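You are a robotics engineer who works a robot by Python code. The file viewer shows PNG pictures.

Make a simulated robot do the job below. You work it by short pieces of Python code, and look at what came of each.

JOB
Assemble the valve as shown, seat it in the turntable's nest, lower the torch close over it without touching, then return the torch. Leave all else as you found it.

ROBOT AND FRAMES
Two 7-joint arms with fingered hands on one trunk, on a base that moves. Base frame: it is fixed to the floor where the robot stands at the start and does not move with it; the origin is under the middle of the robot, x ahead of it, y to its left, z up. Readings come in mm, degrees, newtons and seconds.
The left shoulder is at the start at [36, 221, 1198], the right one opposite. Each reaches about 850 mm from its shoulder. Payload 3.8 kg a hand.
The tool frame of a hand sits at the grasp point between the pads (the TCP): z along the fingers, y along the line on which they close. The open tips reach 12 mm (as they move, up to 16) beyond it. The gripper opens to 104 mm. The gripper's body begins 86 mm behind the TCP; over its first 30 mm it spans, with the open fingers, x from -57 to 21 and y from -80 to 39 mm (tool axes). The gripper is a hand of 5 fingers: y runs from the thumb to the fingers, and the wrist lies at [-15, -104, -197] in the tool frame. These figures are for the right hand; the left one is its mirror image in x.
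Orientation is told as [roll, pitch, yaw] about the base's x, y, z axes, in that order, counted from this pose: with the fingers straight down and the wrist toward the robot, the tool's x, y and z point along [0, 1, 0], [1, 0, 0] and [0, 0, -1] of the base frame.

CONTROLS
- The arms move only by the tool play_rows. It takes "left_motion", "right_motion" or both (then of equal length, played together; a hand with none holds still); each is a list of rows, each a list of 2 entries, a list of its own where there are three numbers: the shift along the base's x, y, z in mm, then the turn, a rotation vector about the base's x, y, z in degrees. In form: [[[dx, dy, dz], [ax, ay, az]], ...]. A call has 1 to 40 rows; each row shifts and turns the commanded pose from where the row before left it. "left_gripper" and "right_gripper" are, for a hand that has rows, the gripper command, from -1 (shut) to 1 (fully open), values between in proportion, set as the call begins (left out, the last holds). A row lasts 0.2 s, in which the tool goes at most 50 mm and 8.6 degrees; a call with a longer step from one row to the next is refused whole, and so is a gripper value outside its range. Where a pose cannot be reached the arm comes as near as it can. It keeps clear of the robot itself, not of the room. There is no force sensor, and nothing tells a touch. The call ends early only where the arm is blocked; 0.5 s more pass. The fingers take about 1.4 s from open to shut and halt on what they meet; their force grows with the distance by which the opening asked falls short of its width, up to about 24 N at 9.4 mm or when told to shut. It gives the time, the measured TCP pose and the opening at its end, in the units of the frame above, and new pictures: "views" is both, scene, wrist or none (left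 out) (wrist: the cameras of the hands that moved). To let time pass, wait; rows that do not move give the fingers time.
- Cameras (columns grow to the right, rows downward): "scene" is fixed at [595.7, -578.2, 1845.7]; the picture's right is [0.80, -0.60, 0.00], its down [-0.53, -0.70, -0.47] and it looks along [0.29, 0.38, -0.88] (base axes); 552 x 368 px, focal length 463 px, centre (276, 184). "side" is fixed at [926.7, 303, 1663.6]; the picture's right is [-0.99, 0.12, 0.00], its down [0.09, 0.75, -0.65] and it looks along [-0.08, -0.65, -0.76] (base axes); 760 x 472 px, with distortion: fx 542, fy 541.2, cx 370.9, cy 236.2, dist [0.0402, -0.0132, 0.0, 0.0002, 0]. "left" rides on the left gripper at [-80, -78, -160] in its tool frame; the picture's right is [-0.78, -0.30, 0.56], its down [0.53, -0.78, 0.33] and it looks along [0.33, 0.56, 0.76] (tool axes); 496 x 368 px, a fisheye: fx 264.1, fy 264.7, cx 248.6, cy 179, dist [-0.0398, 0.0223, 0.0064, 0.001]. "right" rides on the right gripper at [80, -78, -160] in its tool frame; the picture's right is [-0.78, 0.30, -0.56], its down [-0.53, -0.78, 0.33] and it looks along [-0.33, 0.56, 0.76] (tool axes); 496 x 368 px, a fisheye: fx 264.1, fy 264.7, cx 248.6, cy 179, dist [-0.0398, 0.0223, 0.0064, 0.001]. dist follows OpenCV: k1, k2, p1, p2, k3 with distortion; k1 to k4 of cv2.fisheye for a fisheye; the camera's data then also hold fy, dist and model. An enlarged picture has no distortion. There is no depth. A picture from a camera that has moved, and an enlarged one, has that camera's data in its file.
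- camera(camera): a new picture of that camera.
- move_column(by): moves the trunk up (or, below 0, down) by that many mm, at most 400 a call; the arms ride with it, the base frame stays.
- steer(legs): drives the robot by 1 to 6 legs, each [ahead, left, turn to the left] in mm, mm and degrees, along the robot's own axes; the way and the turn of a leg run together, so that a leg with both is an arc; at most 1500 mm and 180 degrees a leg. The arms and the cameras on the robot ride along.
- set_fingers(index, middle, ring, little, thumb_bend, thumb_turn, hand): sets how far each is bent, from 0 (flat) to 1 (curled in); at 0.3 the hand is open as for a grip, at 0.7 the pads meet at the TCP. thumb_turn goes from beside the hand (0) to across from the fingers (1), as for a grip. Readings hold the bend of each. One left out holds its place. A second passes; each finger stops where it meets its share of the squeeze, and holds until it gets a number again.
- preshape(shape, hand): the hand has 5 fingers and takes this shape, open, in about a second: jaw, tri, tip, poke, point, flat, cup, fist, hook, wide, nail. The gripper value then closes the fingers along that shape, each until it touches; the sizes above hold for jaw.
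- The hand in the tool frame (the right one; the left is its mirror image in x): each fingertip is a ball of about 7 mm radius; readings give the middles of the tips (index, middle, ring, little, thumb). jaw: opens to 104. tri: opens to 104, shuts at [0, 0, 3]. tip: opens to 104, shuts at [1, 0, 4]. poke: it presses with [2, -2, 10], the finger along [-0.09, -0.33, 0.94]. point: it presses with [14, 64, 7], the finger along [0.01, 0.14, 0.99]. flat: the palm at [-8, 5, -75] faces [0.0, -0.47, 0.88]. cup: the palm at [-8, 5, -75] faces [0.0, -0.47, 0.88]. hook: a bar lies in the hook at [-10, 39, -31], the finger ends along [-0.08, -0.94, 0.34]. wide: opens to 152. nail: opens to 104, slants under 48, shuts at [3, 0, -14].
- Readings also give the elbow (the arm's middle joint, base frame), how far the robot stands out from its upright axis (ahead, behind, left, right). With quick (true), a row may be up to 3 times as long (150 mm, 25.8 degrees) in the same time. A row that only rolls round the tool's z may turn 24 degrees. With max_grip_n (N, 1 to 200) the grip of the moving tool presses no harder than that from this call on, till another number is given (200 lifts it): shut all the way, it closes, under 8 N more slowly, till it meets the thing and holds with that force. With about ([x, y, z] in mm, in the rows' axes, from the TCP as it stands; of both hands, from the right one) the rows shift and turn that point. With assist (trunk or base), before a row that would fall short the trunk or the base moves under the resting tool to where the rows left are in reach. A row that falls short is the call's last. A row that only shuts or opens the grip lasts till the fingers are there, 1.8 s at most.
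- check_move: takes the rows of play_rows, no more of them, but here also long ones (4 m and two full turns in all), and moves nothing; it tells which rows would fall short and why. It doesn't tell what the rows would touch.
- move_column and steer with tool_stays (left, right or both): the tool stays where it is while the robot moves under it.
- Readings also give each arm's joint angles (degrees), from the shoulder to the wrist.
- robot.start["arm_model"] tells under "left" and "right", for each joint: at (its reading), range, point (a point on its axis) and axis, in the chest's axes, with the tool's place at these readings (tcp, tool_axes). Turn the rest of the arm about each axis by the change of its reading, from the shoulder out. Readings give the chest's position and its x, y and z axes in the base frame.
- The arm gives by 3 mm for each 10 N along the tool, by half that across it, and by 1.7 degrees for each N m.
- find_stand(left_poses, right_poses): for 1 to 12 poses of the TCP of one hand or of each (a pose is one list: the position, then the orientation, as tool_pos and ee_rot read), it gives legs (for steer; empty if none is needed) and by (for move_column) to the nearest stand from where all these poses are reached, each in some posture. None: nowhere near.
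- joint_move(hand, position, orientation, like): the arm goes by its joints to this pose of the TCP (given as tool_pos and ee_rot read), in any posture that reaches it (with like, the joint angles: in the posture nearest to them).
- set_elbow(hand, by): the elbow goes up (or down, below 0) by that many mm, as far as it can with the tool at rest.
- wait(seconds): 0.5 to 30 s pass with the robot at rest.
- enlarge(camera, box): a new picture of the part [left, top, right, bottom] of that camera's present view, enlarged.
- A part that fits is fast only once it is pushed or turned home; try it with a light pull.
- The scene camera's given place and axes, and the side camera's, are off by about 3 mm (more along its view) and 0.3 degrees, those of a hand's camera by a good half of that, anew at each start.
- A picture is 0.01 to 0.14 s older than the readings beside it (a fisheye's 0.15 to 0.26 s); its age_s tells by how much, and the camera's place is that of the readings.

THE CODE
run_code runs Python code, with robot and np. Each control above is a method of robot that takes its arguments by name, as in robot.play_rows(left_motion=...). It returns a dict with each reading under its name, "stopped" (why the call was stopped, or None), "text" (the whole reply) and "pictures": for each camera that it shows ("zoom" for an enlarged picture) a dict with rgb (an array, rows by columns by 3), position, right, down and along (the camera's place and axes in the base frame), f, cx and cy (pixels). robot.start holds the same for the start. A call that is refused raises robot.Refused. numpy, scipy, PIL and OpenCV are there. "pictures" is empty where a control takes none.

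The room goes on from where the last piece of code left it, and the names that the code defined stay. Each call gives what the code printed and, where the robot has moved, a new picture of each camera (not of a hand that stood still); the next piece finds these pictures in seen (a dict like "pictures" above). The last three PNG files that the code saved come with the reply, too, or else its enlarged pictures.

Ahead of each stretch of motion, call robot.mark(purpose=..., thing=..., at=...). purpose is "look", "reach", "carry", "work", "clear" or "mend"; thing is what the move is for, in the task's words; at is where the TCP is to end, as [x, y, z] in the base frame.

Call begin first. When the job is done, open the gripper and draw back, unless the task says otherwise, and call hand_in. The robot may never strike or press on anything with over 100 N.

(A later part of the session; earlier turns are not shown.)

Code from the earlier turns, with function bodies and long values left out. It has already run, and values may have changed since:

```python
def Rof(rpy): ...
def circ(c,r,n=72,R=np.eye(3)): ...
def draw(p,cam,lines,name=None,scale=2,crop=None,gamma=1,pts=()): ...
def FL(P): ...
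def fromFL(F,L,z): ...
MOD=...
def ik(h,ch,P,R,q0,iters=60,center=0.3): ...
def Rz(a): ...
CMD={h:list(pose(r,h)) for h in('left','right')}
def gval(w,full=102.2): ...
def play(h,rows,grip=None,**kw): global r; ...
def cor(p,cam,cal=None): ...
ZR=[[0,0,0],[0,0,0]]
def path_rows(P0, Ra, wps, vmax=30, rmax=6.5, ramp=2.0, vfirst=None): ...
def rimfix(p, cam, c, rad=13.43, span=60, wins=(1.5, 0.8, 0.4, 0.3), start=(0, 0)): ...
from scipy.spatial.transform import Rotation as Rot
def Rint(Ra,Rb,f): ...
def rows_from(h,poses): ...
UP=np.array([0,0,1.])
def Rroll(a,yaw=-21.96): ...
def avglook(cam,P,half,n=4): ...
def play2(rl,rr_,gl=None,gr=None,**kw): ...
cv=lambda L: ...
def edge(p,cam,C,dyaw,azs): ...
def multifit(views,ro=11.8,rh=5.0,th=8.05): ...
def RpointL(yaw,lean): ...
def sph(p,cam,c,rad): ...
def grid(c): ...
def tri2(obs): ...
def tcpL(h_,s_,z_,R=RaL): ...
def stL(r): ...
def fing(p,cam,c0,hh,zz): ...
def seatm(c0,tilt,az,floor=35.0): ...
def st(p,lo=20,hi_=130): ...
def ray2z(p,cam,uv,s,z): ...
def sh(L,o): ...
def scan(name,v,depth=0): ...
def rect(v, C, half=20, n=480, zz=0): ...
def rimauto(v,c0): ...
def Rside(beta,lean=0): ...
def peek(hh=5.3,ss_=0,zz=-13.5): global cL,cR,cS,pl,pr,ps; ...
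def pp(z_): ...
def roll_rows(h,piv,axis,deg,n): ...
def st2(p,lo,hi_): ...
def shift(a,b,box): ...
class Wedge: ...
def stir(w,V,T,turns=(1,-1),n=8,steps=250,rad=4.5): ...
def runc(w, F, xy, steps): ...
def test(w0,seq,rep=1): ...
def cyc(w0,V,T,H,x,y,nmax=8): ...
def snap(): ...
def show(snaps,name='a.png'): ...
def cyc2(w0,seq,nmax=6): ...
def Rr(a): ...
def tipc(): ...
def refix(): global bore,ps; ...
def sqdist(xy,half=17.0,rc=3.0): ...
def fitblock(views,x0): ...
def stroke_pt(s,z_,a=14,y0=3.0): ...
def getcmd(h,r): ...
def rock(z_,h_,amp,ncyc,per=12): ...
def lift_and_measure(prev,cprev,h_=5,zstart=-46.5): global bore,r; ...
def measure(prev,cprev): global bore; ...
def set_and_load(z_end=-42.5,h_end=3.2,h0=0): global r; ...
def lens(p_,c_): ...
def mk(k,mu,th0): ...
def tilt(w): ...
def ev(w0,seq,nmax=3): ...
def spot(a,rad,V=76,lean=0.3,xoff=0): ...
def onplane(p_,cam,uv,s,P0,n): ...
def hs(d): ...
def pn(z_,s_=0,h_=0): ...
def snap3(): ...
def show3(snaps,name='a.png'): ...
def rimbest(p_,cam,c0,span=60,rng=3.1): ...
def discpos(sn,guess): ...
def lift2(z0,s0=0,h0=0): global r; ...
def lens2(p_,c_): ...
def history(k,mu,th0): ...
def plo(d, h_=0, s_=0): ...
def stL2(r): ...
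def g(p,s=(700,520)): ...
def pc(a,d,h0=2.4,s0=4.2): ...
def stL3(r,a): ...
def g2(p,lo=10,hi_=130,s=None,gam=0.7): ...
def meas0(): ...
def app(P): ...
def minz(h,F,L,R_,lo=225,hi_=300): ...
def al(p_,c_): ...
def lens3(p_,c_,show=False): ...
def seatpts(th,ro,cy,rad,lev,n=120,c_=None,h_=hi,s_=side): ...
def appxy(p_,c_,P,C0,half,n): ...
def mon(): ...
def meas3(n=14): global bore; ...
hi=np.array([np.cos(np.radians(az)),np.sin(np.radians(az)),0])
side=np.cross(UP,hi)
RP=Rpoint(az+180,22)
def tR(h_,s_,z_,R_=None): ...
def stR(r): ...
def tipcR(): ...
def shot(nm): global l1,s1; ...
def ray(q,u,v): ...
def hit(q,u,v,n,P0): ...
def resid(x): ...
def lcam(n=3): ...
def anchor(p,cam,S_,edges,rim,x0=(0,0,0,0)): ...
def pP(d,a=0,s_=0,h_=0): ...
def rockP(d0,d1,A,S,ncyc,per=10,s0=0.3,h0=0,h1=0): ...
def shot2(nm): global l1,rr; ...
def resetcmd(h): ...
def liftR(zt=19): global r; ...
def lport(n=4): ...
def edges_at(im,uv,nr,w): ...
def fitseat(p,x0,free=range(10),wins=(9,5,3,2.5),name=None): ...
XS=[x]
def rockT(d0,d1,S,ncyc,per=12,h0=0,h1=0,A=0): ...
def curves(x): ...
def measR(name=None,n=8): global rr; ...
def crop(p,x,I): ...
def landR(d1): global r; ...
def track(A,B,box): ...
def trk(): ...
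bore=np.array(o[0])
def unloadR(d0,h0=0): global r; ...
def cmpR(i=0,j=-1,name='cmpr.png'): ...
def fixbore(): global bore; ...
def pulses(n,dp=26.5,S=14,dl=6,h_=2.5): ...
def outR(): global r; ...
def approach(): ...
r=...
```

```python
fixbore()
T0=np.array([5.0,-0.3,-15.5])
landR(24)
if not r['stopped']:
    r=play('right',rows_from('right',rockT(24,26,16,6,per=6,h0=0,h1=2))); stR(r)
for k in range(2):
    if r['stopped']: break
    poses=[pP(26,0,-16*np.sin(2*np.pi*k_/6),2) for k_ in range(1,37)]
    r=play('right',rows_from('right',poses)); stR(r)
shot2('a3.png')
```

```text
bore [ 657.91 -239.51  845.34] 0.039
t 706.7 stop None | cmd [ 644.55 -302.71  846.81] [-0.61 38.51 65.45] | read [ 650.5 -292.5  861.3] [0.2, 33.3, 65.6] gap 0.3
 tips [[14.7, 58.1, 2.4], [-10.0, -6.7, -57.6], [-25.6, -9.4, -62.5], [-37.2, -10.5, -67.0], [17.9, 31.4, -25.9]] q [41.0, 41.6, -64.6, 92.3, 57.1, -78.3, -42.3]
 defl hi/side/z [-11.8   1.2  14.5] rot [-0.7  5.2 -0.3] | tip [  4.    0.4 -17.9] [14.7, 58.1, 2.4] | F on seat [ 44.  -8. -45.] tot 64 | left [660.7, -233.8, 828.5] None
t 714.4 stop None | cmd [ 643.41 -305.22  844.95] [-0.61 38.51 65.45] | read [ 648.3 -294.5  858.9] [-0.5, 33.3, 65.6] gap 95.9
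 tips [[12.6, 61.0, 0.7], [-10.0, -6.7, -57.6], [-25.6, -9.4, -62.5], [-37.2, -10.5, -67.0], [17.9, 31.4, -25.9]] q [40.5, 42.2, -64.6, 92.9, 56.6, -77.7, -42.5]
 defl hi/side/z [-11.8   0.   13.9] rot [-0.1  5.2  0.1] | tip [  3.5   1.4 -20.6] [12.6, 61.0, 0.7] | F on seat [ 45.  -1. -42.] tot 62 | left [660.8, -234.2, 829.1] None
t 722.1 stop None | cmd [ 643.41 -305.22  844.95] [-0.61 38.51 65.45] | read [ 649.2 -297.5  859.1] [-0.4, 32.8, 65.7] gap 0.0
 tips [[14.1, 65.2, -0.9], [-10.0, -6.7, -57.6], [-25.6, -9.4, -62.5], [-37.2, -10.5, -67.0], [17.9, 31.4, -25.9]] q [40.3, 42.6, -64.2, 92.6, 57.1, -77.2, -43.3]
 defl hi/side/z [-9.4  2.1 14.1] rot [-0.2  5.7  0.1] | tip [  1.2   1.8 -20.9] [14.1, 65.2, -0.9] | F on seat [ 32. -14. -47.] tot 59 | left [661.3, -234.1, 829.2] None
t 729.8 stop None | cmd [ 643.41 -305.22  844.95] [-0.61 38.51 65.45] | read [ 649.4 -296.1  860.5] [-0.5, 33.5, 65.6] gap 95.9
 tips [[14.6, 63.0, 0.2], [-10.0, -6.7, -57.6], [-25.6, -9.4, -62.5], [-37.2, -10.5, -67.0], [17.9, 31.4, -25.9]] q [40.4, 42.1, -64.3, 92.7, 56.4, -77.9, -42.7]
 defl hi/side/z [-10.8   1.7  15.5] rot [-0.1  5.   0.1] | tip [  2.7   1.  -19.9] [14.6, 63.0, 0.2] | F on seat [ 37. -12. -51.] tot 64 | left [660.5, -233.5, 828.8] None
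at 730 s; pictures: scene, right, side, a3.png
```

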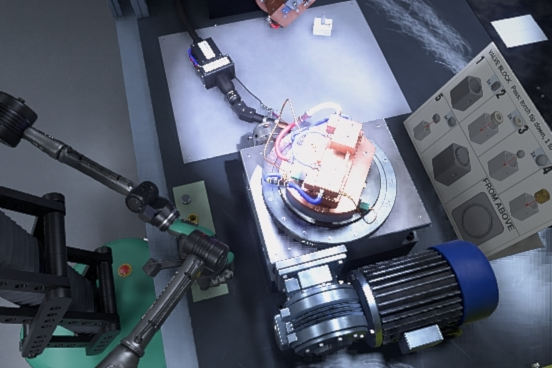

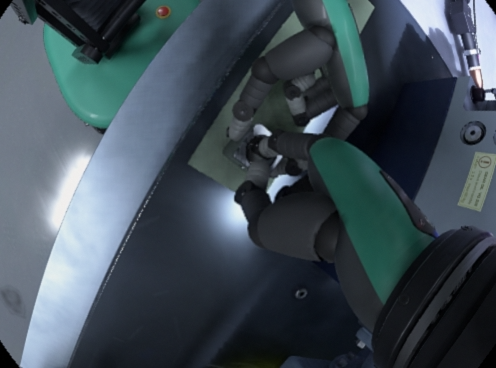

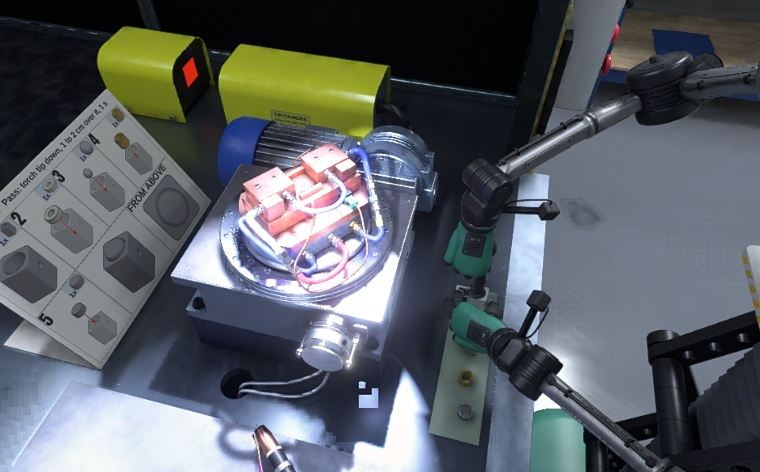

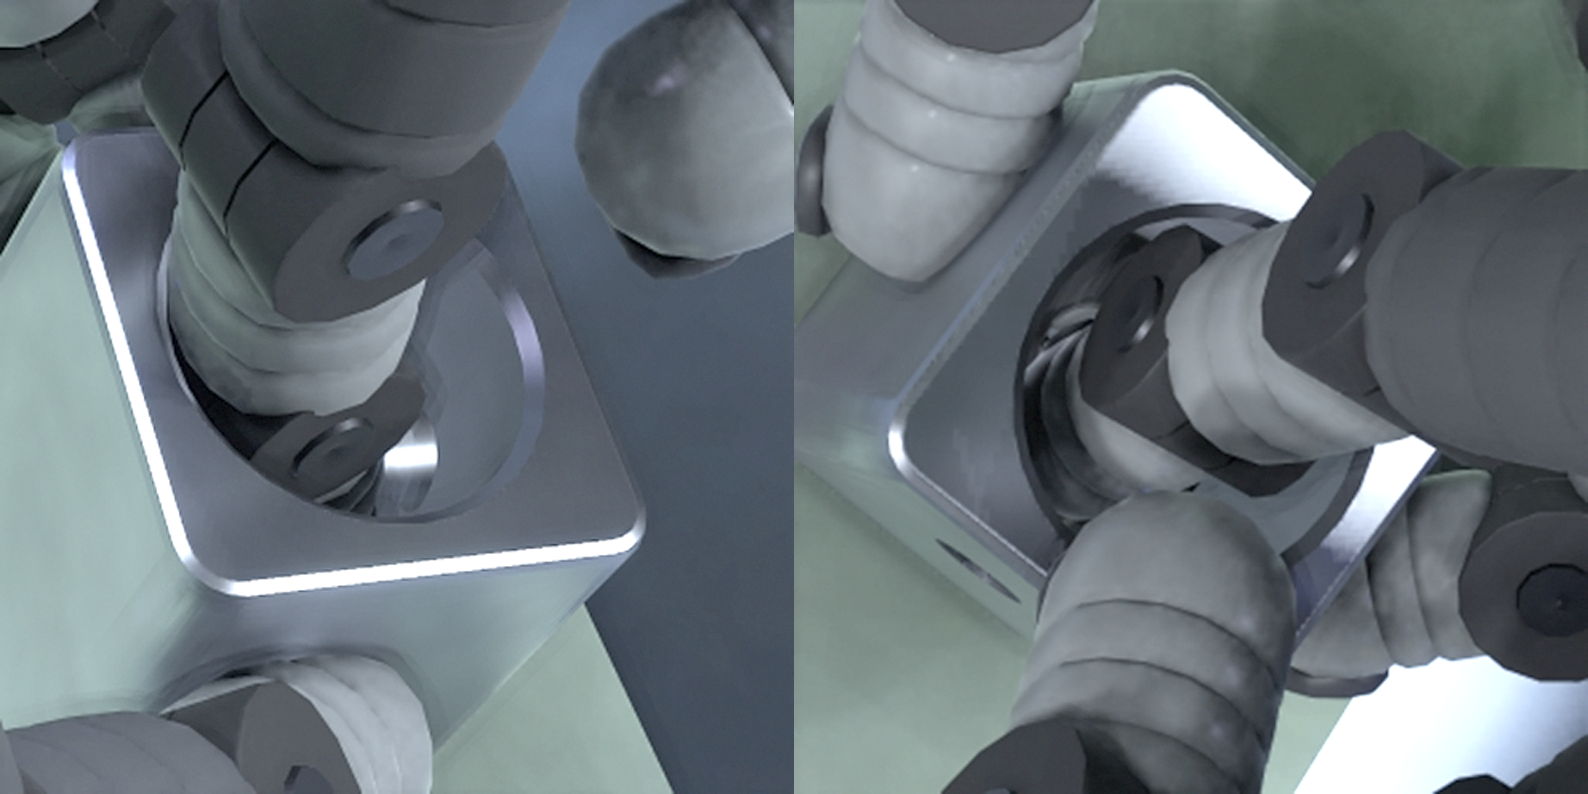

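```python
unloadR(26,2); x=measR('m2.png')
```

```text
t 732.0 stop None | cmd [ 651.19 -290.08  894.92] [-0.6  30.05 65.45] | read [ 649.9 -287.8  894. ] [-0.5, 29.4, 65.3] gap 0.0
 tips [[14.6, 63.0, 0.2], [-10.0, -6.7, -57.6], [-25.6, -9.4, -62.5], [-37.2, -10.5, -67.0], [17.9, 31.4, -25.9]] q [40.6, 45.4, -61.1, 98.8, 60.6, -79.4, -41.9]
 defl hi/side/z [-1.5 -2.1 -0.9] rot [-0.1  0.6 -0.2] | tip [-7.5 -1.7 17.4] [14.6, 63.0, 0.2] | F on seat [10. 14.  6.] tot 18 | left [661.1, -234.6, 829.1] None
seat tilt/roll/side [17.97  0.64  0.03] block off [ 1.4 -0.5] view [ 0.07 -0.03] res 0.2
at 732 s; pictures: scene, right, side, m2.png
```

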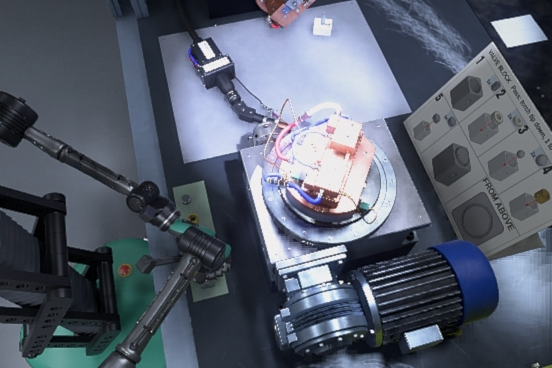

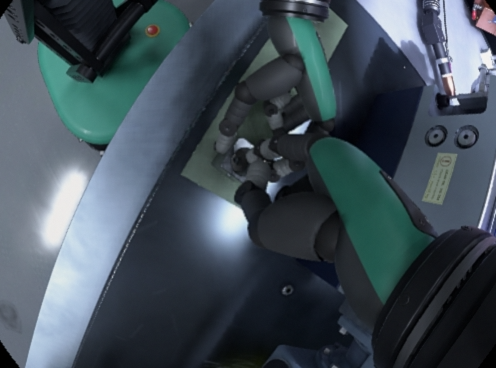

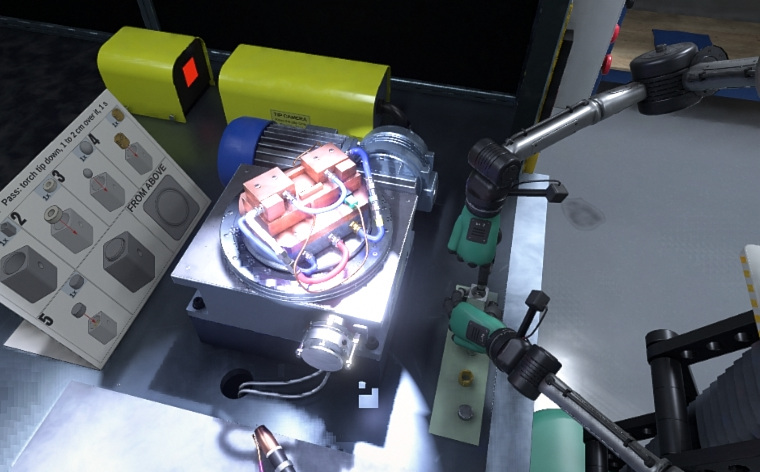

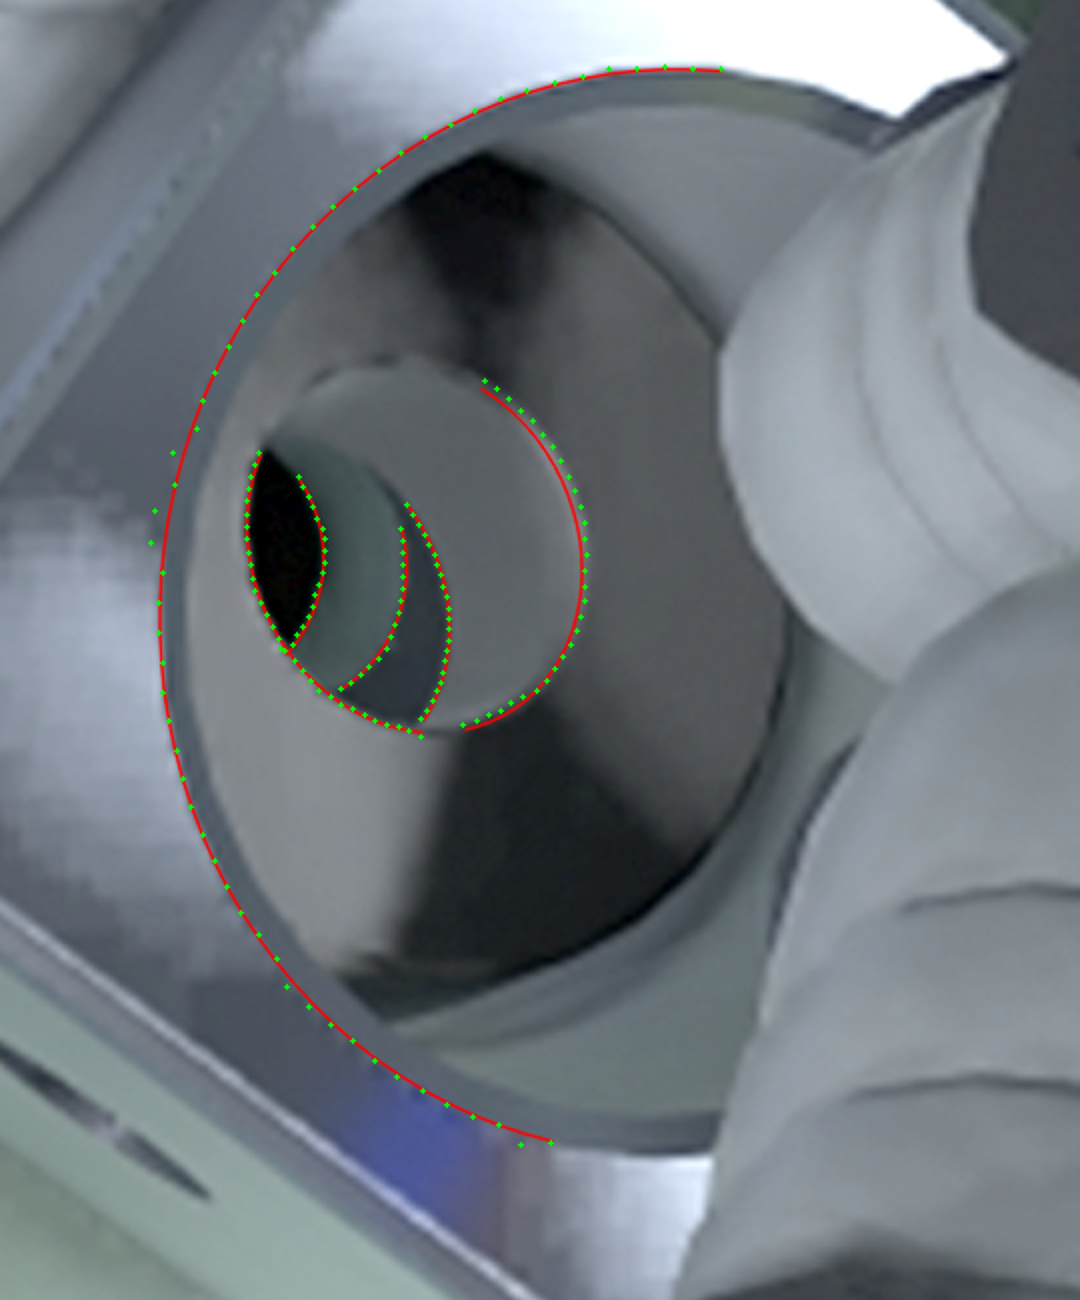

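```python
fixbore()
landR(24)
if not r['stopped']:
    r=play('right',rows_from('right',rockT(24,26,18,10,per=4,h0=0,h1=2))); stR(r)
for k in range(3):
    if r['stopped']: break
    poses=[pP(26,0,-18*np.sin(2*np.pi*k_/4),2) for k_ in range(1,41)]
    r=play('right',rows_from('right',poses)); stR(r)
unloadR(26,2); x=measR('m3.png')
```

```text
bore [ 658.01 -239.22  845.34] 0.027
t 734.9 stop None | cmd [ 644.65 -302.42  846.81] [-0.61 38.51 65.45] | read [ 650.6 -293.7  860.4] [0.1, 33.0, 66.1] gap 0.0
 tips [[16.6, 60.6, -0.6], [-10.0, -6.7, -57.6], [-25.6, -9.4, -62.5], [-37.2, -10.5, -67.0], [17.9, 31.4, -25.9]] q [40.2, 41.7, -63.5, 92.3, 56.9, -78.4, -43.4]
 defl hi/side/z [-10.4   1.8  13.6] rot [-0.6  5.5  0.2] | tip [  1.7  -1.3 -17.4] [16.6, 60.6, -0.6] | F on seat [ 38. -12. -43.] tot 59 | left [660.8, -234.2, 829.3] None
t 743.4 stop None | cmd [ 643.51 -304.92  844.95] [-0.61 38.51 65.45] | read [ 648.2 -295.3  856.6] [-0.4, 34.1, 65.6] gap 0.0
 tips [[13.9, 60.6, 0.8], [-10.0, -6.7, -57.6], [-25.6, -9.4, -62.5], [-37.2, -10.5, -67.0], [17.9, 31.4, -25.9]] q [40.1, 41.6, -64.3, 92.4, 55.5, -78.3, -42.6]
 defl hi/side/z [-10.7   0.3  11.6] rot [-0.2  4.4  0. ] | tip [  5.4   0.4 -23.5] [13.9, 60.6, 0.8] | F on seat [ 42.  -2. -34.] tot 54 | left [660.8, -234.3, 829.6] None
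t 751.9 stop None | cmd [ 643.51 -304.92  844.95] [-0.61 38.51 65.45] | read [ 649.6 -297.   855.6] [-0.5, 34.2, 65.6] gap 0.0
 tips [[14.7, 62.5, -0.4], [-10.0, -6.7, -57.6], [-25.6, -9.4, -62.5], [-37.2, -10.5, -67.0], [17.9, 31.4, -25.9]] q [39.9, 41.7, -64.0, 92.2, 55.4, -78.3, -42.9]
 defl hi/side/z [-9.7  2.3 10.6] rot [-0.1  4.3  0.1] | tip [  4.2   1.5 -24.6] [14.7, 62.5, -0.4] | F on seat [ 38. -16. -32.] tot 52 | left [661.6, -233.7, 827.9] None
t 760.4 stop None | cmd [ 643.51 -304.92  844.95] [-0.61 38.51 65.45] | read [ 649.4 -296.6  856. ] [-0.3, 34.3, 65.7] gap 0.0
 tips [[14.8, 64.9, -0.2], [-10.0, -6.7, -57.6], [-25.6, -9.4, -62.5], [-37.2, -10.5, -67.0], [17.9, 31.4, -25.9]] q [39.7, 41.5, -64.0, 92.1, 55.1, -78.3, -42.9]
 defl hi/side/z [-10.    1.9  11. ] rot [-0.3  4.2  0.1] | tip [  2.2   1.  -25.8] [14.8, 64.9, -0.2] | F on seat [ 39. -13. -33.] tot 53 | left [661.7, -233.9, 827.6] None
t 768.9 stop None | cmd [ 643.51 -304.92  844.95] [-0.61 38.51 65.45] | read [ 649.3 -296.3  856.5] [-0.3, 34.3, 65.7] gap 96.1
 tips [[14.0, 61.7, 0.7], [-10.0, -6.7, -57.6], [-25.6, -9.4, -62.5], [-37.2, -10.5, -67.0], [17.9, 31.4, -25.9]] q [39.9, 41.5, -64.1, 92.2, 55.2, -78.4, -42.7]
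 defl hi/side/z [-10.2   1.7  11.5] rot [-0.3  4.2  0.1] | tip [  5.1   1.6 -24.2] [14.0, 61.7, 0.7] | F on seat [ 40. -12. -35.] tot 54 | left [661.8, -234.0, 827.9] None
t 771.0 stop None | cmd [ 651.29 -289.78  894.92] [-0.6  30.05 65.45] | read [ 650.8 -289.5  893.9] [-0.8, 29.7, 65.2] gap 0.0
 tips [[14.4, 62.9, 0.2], [-10.0, -6.7, -57.6], [-25.6, -9.4, -62.5], [-37.2, -10.5, -67.0], [17.9, 31.4, -25.9]] q [40.9, 45.4, -61.7, 98.9, 60.3, -79.0, -41.5]
 defl hi/side/z [-0.1 -0.6 -1. ] rot [ 0.2  0.3 -0.2] | tip [-5.8  0.2 17. ] [14.4, 62.9, 0.2] | F on seat [2. 4. 4.] tot 6 | left [662.1, -235.2, 827.7] None
seat tilt/roll/side [ 8.35 -0.07 -0.63] block off [2.5 0.5] view [-0.57 -0.9 ] res 0.53
at 771 s; pictures: scene, side, m3.png
```

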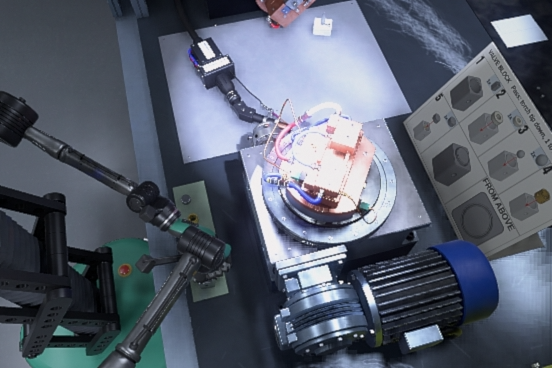

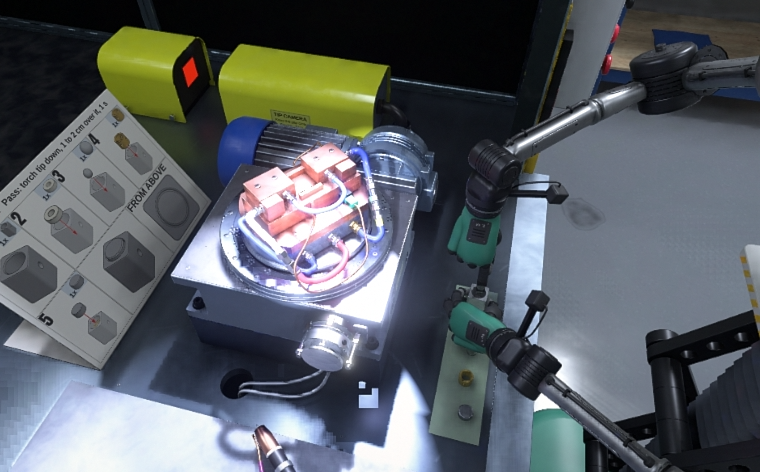

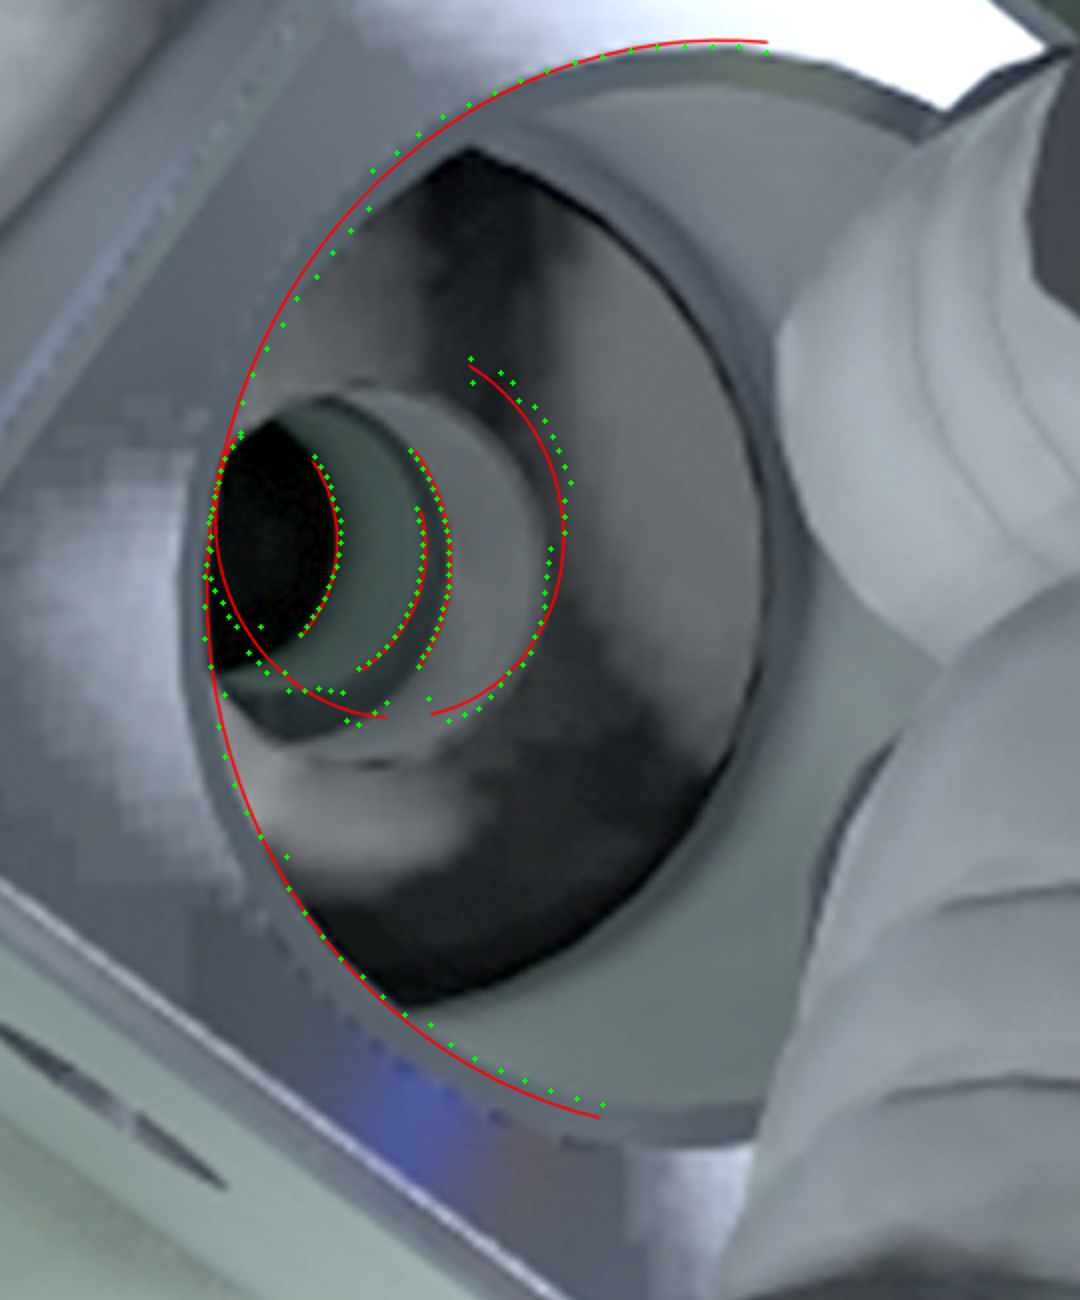

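```python
fixbore()
rr=avglook('right',bore-[0,0,8],24,8)
best=None
for dx in(-2,0,2):
    for dy in(-2,0,2):
        try: c,e=rimfix(rr,'right',bore+[dx,dy,-0.9],wins=(0.9,0.5,0.3),span=70)
        except Exception: continue
        print(np.round(c-bore,2),round(e,3))
c=bore+XS[-2][:3]
for dx,nm in ((0,'f1.png'),):
    cands=[]
    for dx in(-2,-1,0,1,2):
        for dy in(-2,0,2):
            try: c_,e=rimfix(rr,'right',bore+[dx,dy,-0.9],wins=(0.9,0.5,0.3),span=70); cands.append((e,c_))
            except Exception: pass
    # the outer rim: farthest toward the camera
    v=cor(rr,'right')['position']-bore; v[2]=0; v/=np.linalg.norm(v)
    good=[k for k in cands if k[0]<0.06] or cands
    c=max(good,key=lambda k:k[1]@v)[1]
    print('c',c-bore)
    p2=dict(rr); p2['rgb']=g2(rr,0,150)
    draw(p2,'right',[circ(c,13.43),circ(c-27*UP,12),circ(c-27*UP,5.1),circ(c-35*UP,5.1),circ(c-35*UP,4)],name=nm,scale=4,crop=(600,550,1550,1650))
```

```text
bore [ 657.71 -239.39  845.34] 0.031
[-2.04 -2.04 -0.9 ] 0.086
[-2.16 -0.43 -0.9 ] 0.135
[-2.05  2.33 -0.9 ] 0.09
[ 0.49 -1.86 -0.9 ] 0.071
[-0.29  0.14 -0.9 ] 0.054
[ 0.1   2.52 -0.9 ] 0.118
[ 2.32 -2.75 -0.9 ] 0.089
[ 2.03  0.21 -0.9 ] 0.036
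[ 1.81  1.37 -0.9 ] 0.083
c [-0.29  0.14 -0.9 ]
at 771 s; pictures: f1.png
```

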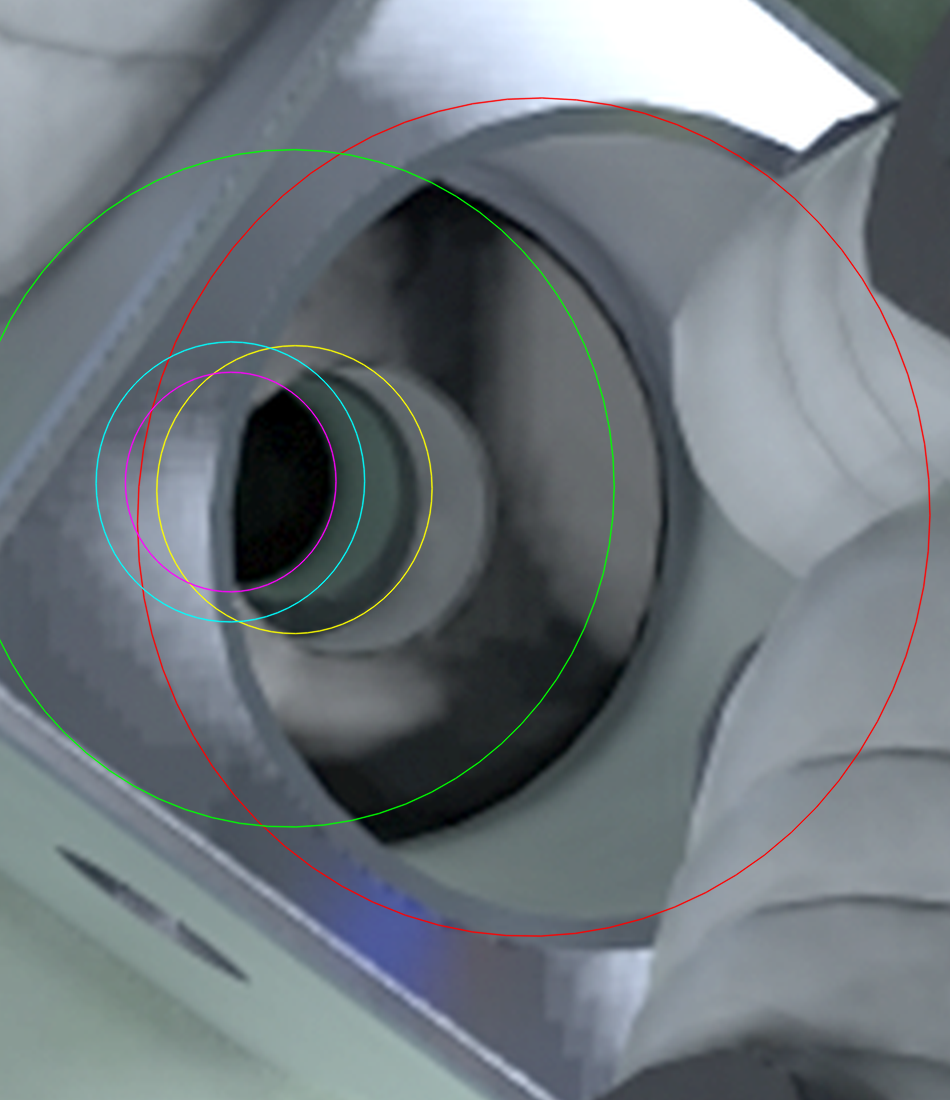

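```python
def curves(x):
    C=bore+x[:3]; out={}
    Q=Rot.from_rotvec(np.radians(x[10]*hi+x[11]*side)).as_matrix(); h_,s_,U=Q@hi,Q@side,Q@UP
    def ring(c,e1,e2,rad,a0,a1,n): 
        t=np.radians(np.linspace(a0,a1,n)); return c+rad*(np.cos(t)[:,None]*e1+np.sin(t)[:,None]*e2)
    out['mouth']=ring(C,h_,s_,13.5,-150,20,56)
    out['inlet']=ring(C-35*U,h_,s_,4,45,170,20); out['inletb']=ring(C-43*U,h_,s_,4,60,170,18)
    ax_,ay=np.sin(np.radians(x[3])),np.sin(np.radians(x[4])); a=-ax_*h_+ay*s_+np.sqrt(1-ax_**2-ay**2)*U
    e1=h_-(h_@a)*a; e1/=np.linalg.norm(e1); e2=np.cross(a,e1); az_=a@U
    S=C+x[5]*h_+x[6]*s_+U*(-35+12*np.sqrt(1-az_**2)+4*az_+x[7])
    out['hole_far']=ring(S+3.8*a,e1,e2,x[8],30,185,30)
    out['holeb']=ring(S-3.8*a,e1,e2,x[9],20,180,26)
    out['outer']=ring(S+3.8*a,e1,e2,11.9,45,175,30)
    return out
x0=XS[-2].copy(); x0[:2]=[2.2,-0.6]; x0[3:8]=[0.3,0.1,0,-0.4,0]; x0[10:]=0
x,e=fitseat(rr,x0,[0,1,3,4,5,6,7,10,11],wins=(9,6,4,3,2.5),name='f2.png'); print(np.round(x,2),e)
```

```text
[ 2.11  0.26 -0.9  -0.01 -0.26 -0.1   1.27 -4.53  5.15  5.05  0.04  0.07] 0.2207353864077511
at 771 s; pictures: f2.png
```

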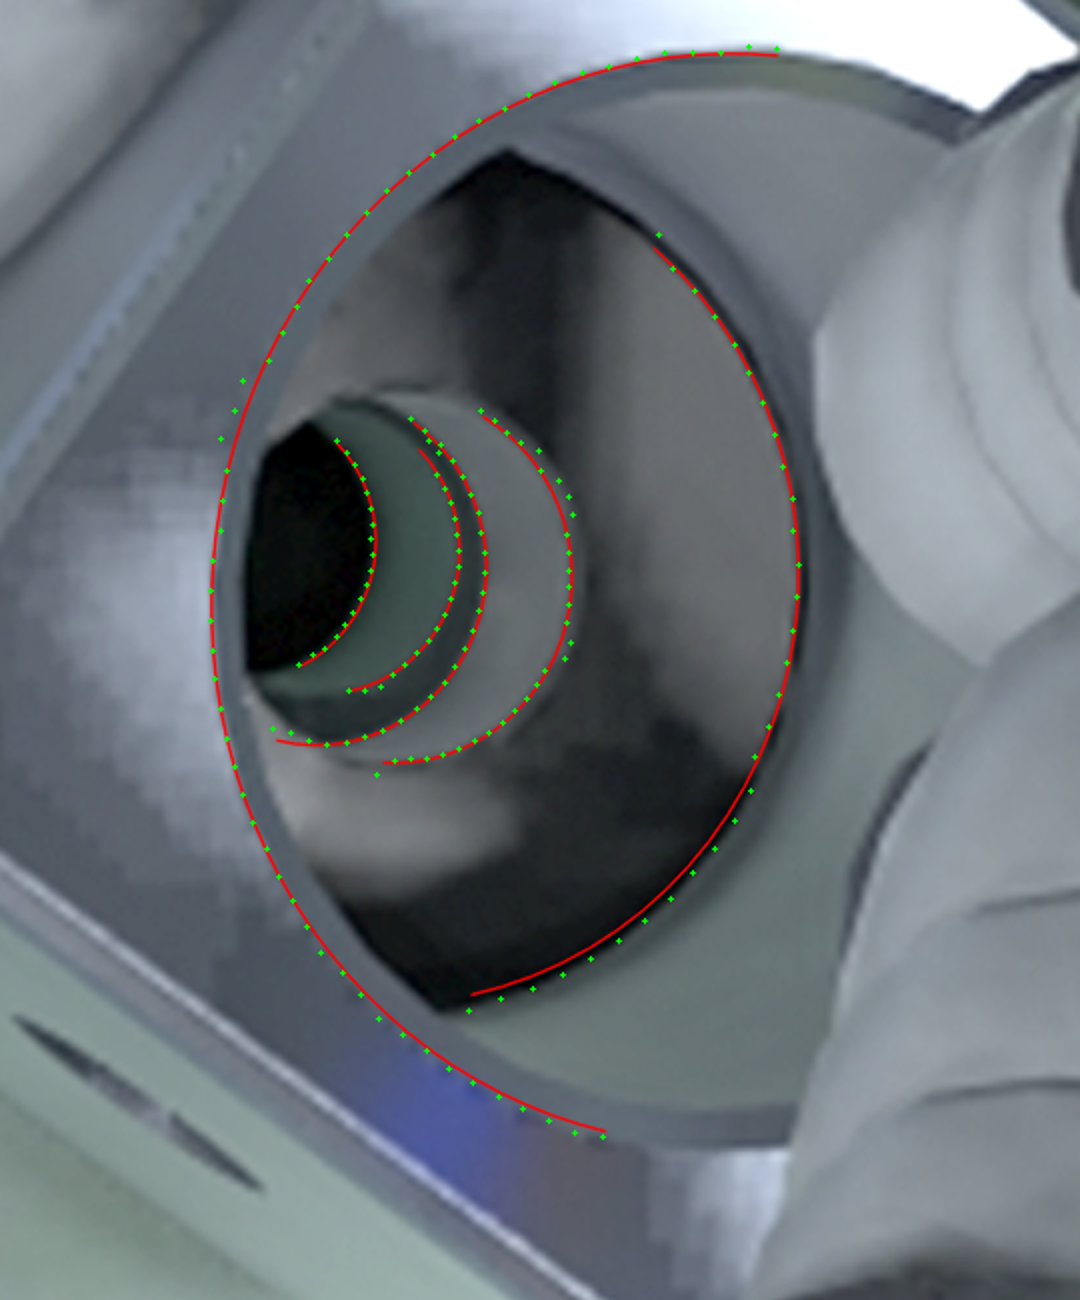

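```python
print(robot.start['text'][:2500])
print(MOD['right'])
for yaw in(95,105,115,125):
    for pit in(0,10):
        R_=Rz(yaw-22)@Rof([0,pit,0]); print(yaw,pit,minz('right',500.7,116.2,R_))
```

```text
clock: 0.0
left_tool_pos: [525.0, 23.1, 947.1]
left_ee_rot: [0.0, -0.1, -0.1]
left_finger_gap: 103.7
left_shape: jaw
left_bend: [0.3, 0.3, 0.3, 0.3, 0.3, 0.97]
left_fingertips: [[-5.7, 58.3, 2.8], [10.6, 58.1, 4.5], [27.9, 59.9, -0.2], [42.8, 56.9, -19.7], [0.5, -59.1, 2.0]]
left_joint angles: [40.0, 6.2, -36.4, 103.8, 3.8, -98.3, 37.3]
left_elbow: [223.6, 233.8, 973.1]
right_tool_pos: [407.0, -434.7, 974.9]
right_ee_rot: [0.0, 0.0, -0.1]
right_finger_gap: 103.7
right_shape: jaw
right_bend: [0.3, 0.3, 0.3, 0.3, 0.3, 0.97]
right_fingertips: [[5.7, 57.9, 3.2], [-11.1, 59.0, 3.8], [-28.1, 59.1, 0.2], [-43.2, 57.0, -18.8], [-0.2, -59.3, 1.9]]
right_joint angles: [-4.0, 146.4, -34.0, 122.2, 57.3, 5.8, 76.6]
right_elbow: [97.4, -395.1, 1421.5]
trunk travel left (down, up): [-273.0, 184.0]
robot x, y, heading: [2.2, -1.2, -0.4]
stands out: [602.0, 368.0, 340.0, 498.0]
chest position: [-5.1, 0.3, 1200.8]
chest axes: [[0.9959, 0.0, -0.0901], [0.0, 1.0, 0.0001], [0.0901, -0.0001, 0.9959]]
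{'at': array([ -3.98, 146.35, -34.04, 122.23,  57.34,   5.82,  76.61]), 'pt': array([[  39.7, -152. ,    0.3],
       [  39.7, -221. ,    0.3],
       [  44.8, -269.5,   73. ],
       [  80.4, -396.6,  231.9],
       [ 162.8, -428.1,  167.9],
       [ 307.9, -450.2,   -0.1],
       [ 344.8, -450.2,  -40.8]]), 'ax': array([[ 0.  , -1.  ,  0.  ],
       [-1.  ,  0.  ,  0.07],
       [ 0.06, -0.55,  0.83],
       [ 0.59,  0.69,  0.42],
       [ 0.65, -0.1 , -0.75],
       [ 0.72, -0.23,  0.65],
       [ 0.67, -0.  , -0.74]]), 'tcp': array([ 429.6, -435.2, -187.1]), 'R': array([[ 0.  ,  1.  ,  0.09],
       [ 1.  ,  0.  , -0.  ],
       [-0.  ,  0.09, -1.  ]]), 'rng': array([[ -66.,  170.],
       [ -23.,  147.],
       [-147.,  147.],
       [   2.,  144.],
       [-164.,  164.],
       [-115.,  115.],
       [-172.,  172.]])}
95 0 None
95 10 None
105 0 (271.9, '-250.0')
105 10 None
115 0 (271.9, '-350.0')
115 10 (283.6, '-250.0')
125 0 None
125 10 (283.6, '-250.0')
at 771 s; pictures: scene, side
```

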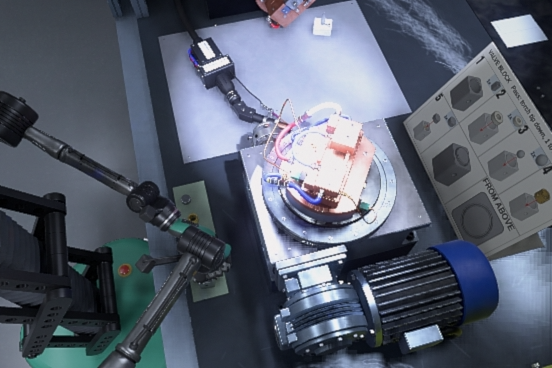

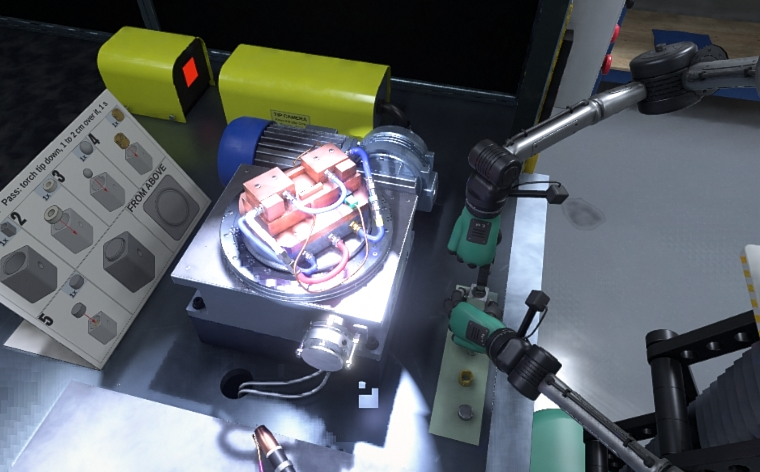

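```python
def chest(r): return (np.array(r['chest position']),np.array(r['chest axes']).T)
ch=chest(r); print(FL(ch[0]))
PL,RLc=CMD['left']; PR,RRc=CMD['right']
wl=[(PL-RLc[:,2]*45,RLc),(PL-RLc[:,2]*110+UP*15,RLc),(fromFL(610,380,950),Rroll(-25,-20)),(fromFL(460,560,880),Rof([0,0,-15]))]
RB=Rz(110-22)@Rof([0,0,0])
wr=[(PR+UP*35,RRc),(fromFL(600,-110,950),Rint(RRc,RB,0.5)),(fromFL(430,-150,880),RB)]
rl=[ZR]*3+path_rows(PL,RLc,wl,vmax=36,rmax=6.5); rr_=path_rows(PR,RRc,wr,vmax=24,rmax=6)
print(len(rl),len(rr_))
n=max(len(rl),len(rr_))
print(robot.check_move(left_motion=rl+[ZR]*(n-len(rl)),right_motion=rr_+[ZR]*(n-len(rr_)))['text'][:600])
def simarm(h,rows,q0,ch,P0=None,R0_=None,every=3):
    P_,R_=(CMD[h] if P0 is None else (P0,R0_)); q=np.array(q0,float)
    for i,(dp,dr) in enumerate(rows):
        P_=P_+dp; R_=Rot.from_rotvec(np.radians(dr)).as_matrix()@R_
        q,err,mg,pts=ik(h,ch,P_,R_,q,iters=14,center=0.05)
        if i%every==0 or i==len(rows)-1: print(i,np.round(FL(P_)),'elbow',np.round(FL(pts[3])),'wrist',np.round(FL(pts[5])),'err',round(err,1),'marg',round(mg),np.round(q))
    return q
simarm('left',rl,r['left_joint angles'],ch); simarm('right',rr_,r['right_joint angles'],ch)
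```

```text
[ 284.51  171.76 1323.3 ]
23 18
every row is in reach
left fingertips at the last pose, as now bent (base frame): [[656.0, 333.0, 875.0], [662.0, 351.0, 875.0], [643.0, 372.0, 944.0], [644.0, 384.0, 949.0], [618.0, 353.0, 876.0]]
right fingertips at the last pose, as now bent (base frame): [[331.0, -235.0, 879.0], [352.0, -307.0, 936.0], [367.0, -309.0, 940.0], [379.0, -311.0, 945.0], [325.0, -267.0, 906.0]]
0 [699.  29. 829.] elbow [ 362.  404. 1032.] wrist [602. 205. 927.] err 0.0 marg 29 [  4.   6. -43.  78.  41. -16.  30.]
3 [699.  37. 834.] elbow [ 360.  412. 1033.] wrist [602. 213. 931.] err 0.0 marg 31 [  4.   8. -42.  80.  41. -17.  31.]
6 [704. 111. 900.] elbow [ 341.  475. 1042.] wrist [608. 288. 998.] err 0.0 marg 43 [ -0.  20. -36. 100.  43. -27.  37.]
9 [677. 202. 930.] elbow [ 299.  533. 1066.] wrist [ 576.  354. 1058.] err 0.0 marg 25 [-10.  31. -26. 119.  35. -39.  44.]
12 [638. 307. 946.] elbow [ 256.  604. 1129.] wrist [ 533.  427. 1103.] err 0.0 marg 12 [-26.  47. -10. 132.  35. -42.  48.]
15 [598. 406. 949.] elbow [ 206.  635. 1205.] wrist [ 490.  488. 1126.] err 0.0 marg 5 [-53.  55.  15. 139.  36. -38.  45.]
18 [537. 488. 925.] elbow [ 117.  568. 1207.] wrist [ 432.  531. 1118.] err 6.6 marg 0 [-66.  34.  28. 140.  39. -39.  19.]
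21 [467. 554. 884.] elbow [  69.  453. 1187.] wrist [ 362.  560. 1082.] err 3.3 marg 0 [-66.   9.  33. 135.  46. -39. -16.]
22 [460. 560. 880.] elbow [  68.  442. 1185.] wrist [ 354.  562. 1077.] err 0.0 marg 0 [-66.   7.  34. 134.  47. -39. -20.]
0 [712. -25. 902.] elbow [ 485. -238. 1165.] wrist [ 726.  -17. 1125.] err 0.0 marg 35 [ 42.  46. -62.  99.  61. -80. -41.]
3 [702. -35. 938.] elbow [ 474. -261. 1185.] wrist [ 717.  -40. 1162.] err 0.0 marg 34 [ 43.  52. -59. 105.  68. -81. -44.]
6 [640. -86. 948.] elbow [ 408. -316. 1235.] wrist [ 662. -117. 1169.] err 0.0 marg 27 [ 34.  71. -55. 117.  82. -71. -56.]
9 [ 575. -120.  948.] elbow [ 357. -340. 1302.] wrist [ 605. -173. 1163.] err 0.0 marg 20 [ 26.  89. -55. 124.  97. -58. -73.]
12 [ 515. -139.  930.] elbow [ 334. -341. 1347.] wrist [ 553. -210. 1138.] err 0.0 marg 18 [ 21.  99. -62. 126. 109. -48. -93.]
15 [ 452. -149.  895.] elbow [ 327. -340. 1357.] wrist [ 498. -237. 1095.] err 0.0 marg 19 [  18.  102.  -72.  125.  118.  -41. -114.]
17 [ 430. -150.  880.] elbow [ 327. -341. 1352.] wrist [ 480. -243. 1077.] err 0.0 marg 21 [  17.  101.  -76.  123.  121.  -39. -120.]
at 771 s; pictures: scene, side
```

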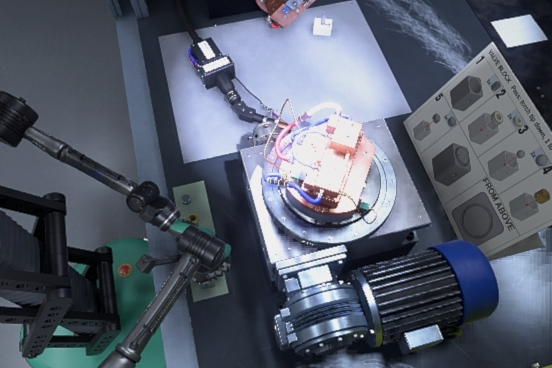

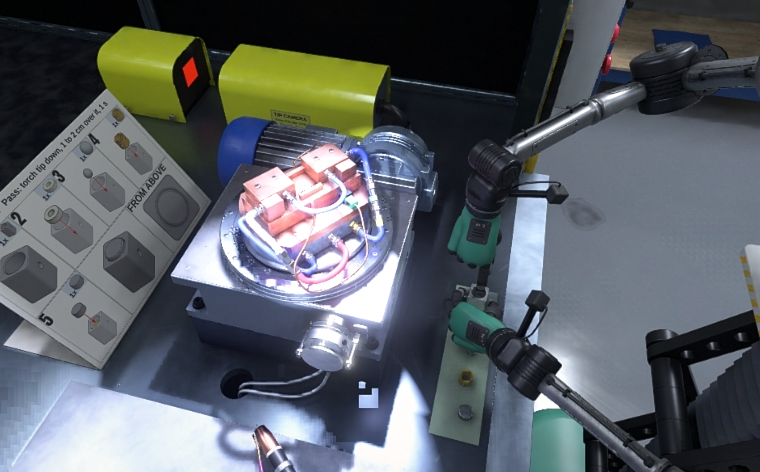

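```python
wl=[(PL-RLc[:,2]*45,RLc),(PL-RLc[:,2]*110+UP*15,RLc),(fromFL(640,380,925),Rroll(-28,-20)),(fromFL(540,600,880),Rof([0,-12,-8])),(fromFL(490,660,850),Rof([0,-15,0]))]
rl=[ZR]*3+path_rows(PL,RLc,wl,vmax=38,rmax=6.5)
simarm('left',rl,r['left_joint angles'],ch)
n=max(len(rl),len(rr_)); print(n)
print(robot.check_move(left_motion=rl+[ZR]*(n-len(rl)),right_motion=rr_+[ZR]*(n-len(rr_)))['text'][:100])
```

```text
0 [699.  29. 829.] elbow [ 362.  404. 1032.] wrist [602. 205. 927.] err 0.0 marg 29 [  4.   6. -43.  78.  41. -16.  30.]
3 [699.  37. 834.] elbow [ 360.  412. 1033.] wrist [602. 213. 932.] err 0.0 marg 31 [  4.   8. -42.  80.  41. -17.  31.]
6 [703. 115. 904.] elbow [ 338.  479. 1043.] wrist [ 606.  292. 1002.] err 0.0 marg 43 [ -1.  20. -35. 101.  43. -28.  37.]
9 [687. 218. 918.] elbow [ 305.  542. 1071.] wrist [ 585.  369. 1048.] err 0.0 marg 28 [ -9.  33. -26. 116.  38. -37.  42.]
12 [657. 334. 924.] elbow [ 268.  614. 1137.] wrist [ 550.  452. 1082.] err 0.0 marg 18 [-24.  50. -11. 126.  40. -37.  44.]
15 [615. 440. 920.] elbow [ 206.  632. 1198.] wrist [ 495.  511. 1095.] err 0.0 marg 12 [-52.  54.  13. 132.  32. -33.  45.]
18 [569. 542. 897.] elbow [ 131.  583. 1206.] wrist [ 432.  557. 1074.] err 0.0 marg 1 [-65.  38.  25. 130.  22. -26.  35.]
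21 [515. 634. 865.] elbow [  95.  529. 1197.] wrist [ 371.  602. 1032.] err 2.3 marg 0 [-66.  25.  29. 120.  17. -14.  28.]
23 [490. 660. 850.] elbow [  89.  516. 1195.] wrist [ 345.  617. 1014.] err 2.6 marg 0 [-66.  22.  30. 115.  19.  -9.  27.]
24
every row is in reach
left fingertips at the last pose, as now bent (base frame): [[725.0, 420.0, 85
at 771 s; pictures: scene, side
```

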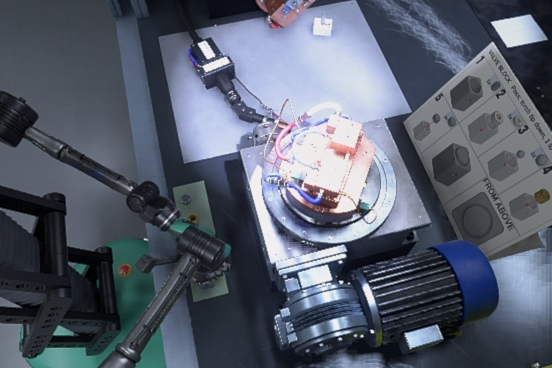

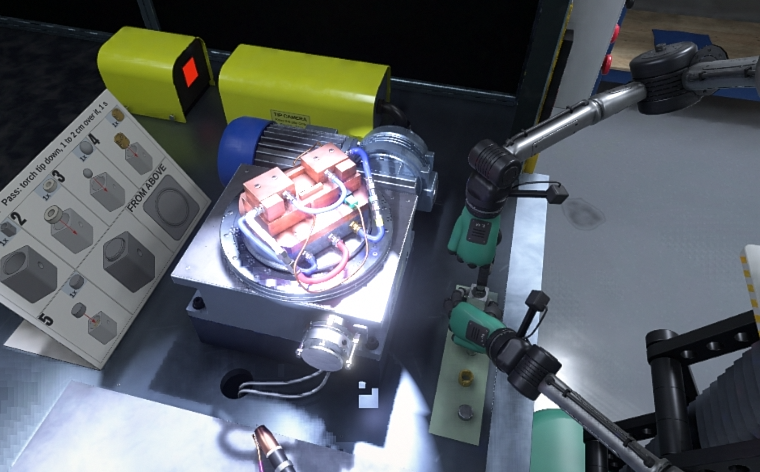

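```python
robot.mark(purpose='mend',thing='steel ball on the robot base',at=[float(v) for v in wr[-1][0]])
r=play2(rl,rr_,gl=gval(62))
print(r['text'])
fixbore()
```

```text
left cmd [701.3 428.9 850. ] [  0. -15.   0.] read [703.5, 428.0, 846.5] [-0.1, -13.9, 0.4] gap 64.3
right cmd [ 342.7 -299.9  880. ] [ 0.  0. 88.] read [343.3, -297.8, 878.5] [0.0, 0.1, 87.9] gap 0.0
t 776.3 stopped None
clock: 776.3
left_tool_pos: [703.5, 428.0, 846.5]
left_ee_rot: [-0.1, -13.9, 0.4]
left_finger_gap: 64.3
left_shape: tri
left_bend: [0.45, 0.46, 0.95, 0.96, 0.45, 0.99]
left_fingertips: [[-8.8, 38.8, 3.8], [9.5, 39.5, 4.0], [25.2, -6.7, -55.3], [37.0, -8.6, -62.4], [0.1, -39.6, 2.8]]
left_joint angles: [-66.1, 23.7, 29.5, 115.3, 15.8, -10.5, 30.6]
left_elbow: [281.5, 450.4, 1195.2]
right_tool_pos: [343.3, -297.8, 878.5]
right_ee_rot: [0.0, 0.1, 87.9]
right_finger_gap: 0.0
right_shape: point
right_bend: [0.29, 1.0, 1.0, 1.0, 0.98, 0.87]
right_fingertips: [[14.4, 62.9, 0.2], [-10.0, -6.7, -57.6], [-25.6, -9.4, -62.5], [-37.2, -10.5, -67.0], [17.9, 31.4, -25.9]]
right_joint angles: [12.6, 101.2, -72.4, 123.4, 121.2, -38.3, -120.5]
right_elbow: [178.5, -440.4, 1350.3]
left joints allow a turn about the tool's z of: [0.0, -40.0]
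right joints allow a turn about the tool's z of: [80.0, -140.0]
trunk travel left (down, up): [-393.0, 64.0]
robot x, y, heading: [352.2, 45.2, -21.3]
stands out: [290.0, 374.0, 546.0, 577.0]
chest position: [327.6, 51.3, 1322.6]
chest axes: [[0.9303, -0.3665, -0.012], [0.3665, 0.9304, -0.0001], [0.0112, -0.0043, 0.9999]]
bore [ 657.64 -239.44  845.34] 0.017
at 776 s; pictures: scene, right, left, side, 2295_zoom.png, 2296_zoom.png, 2297_zoom.png
```

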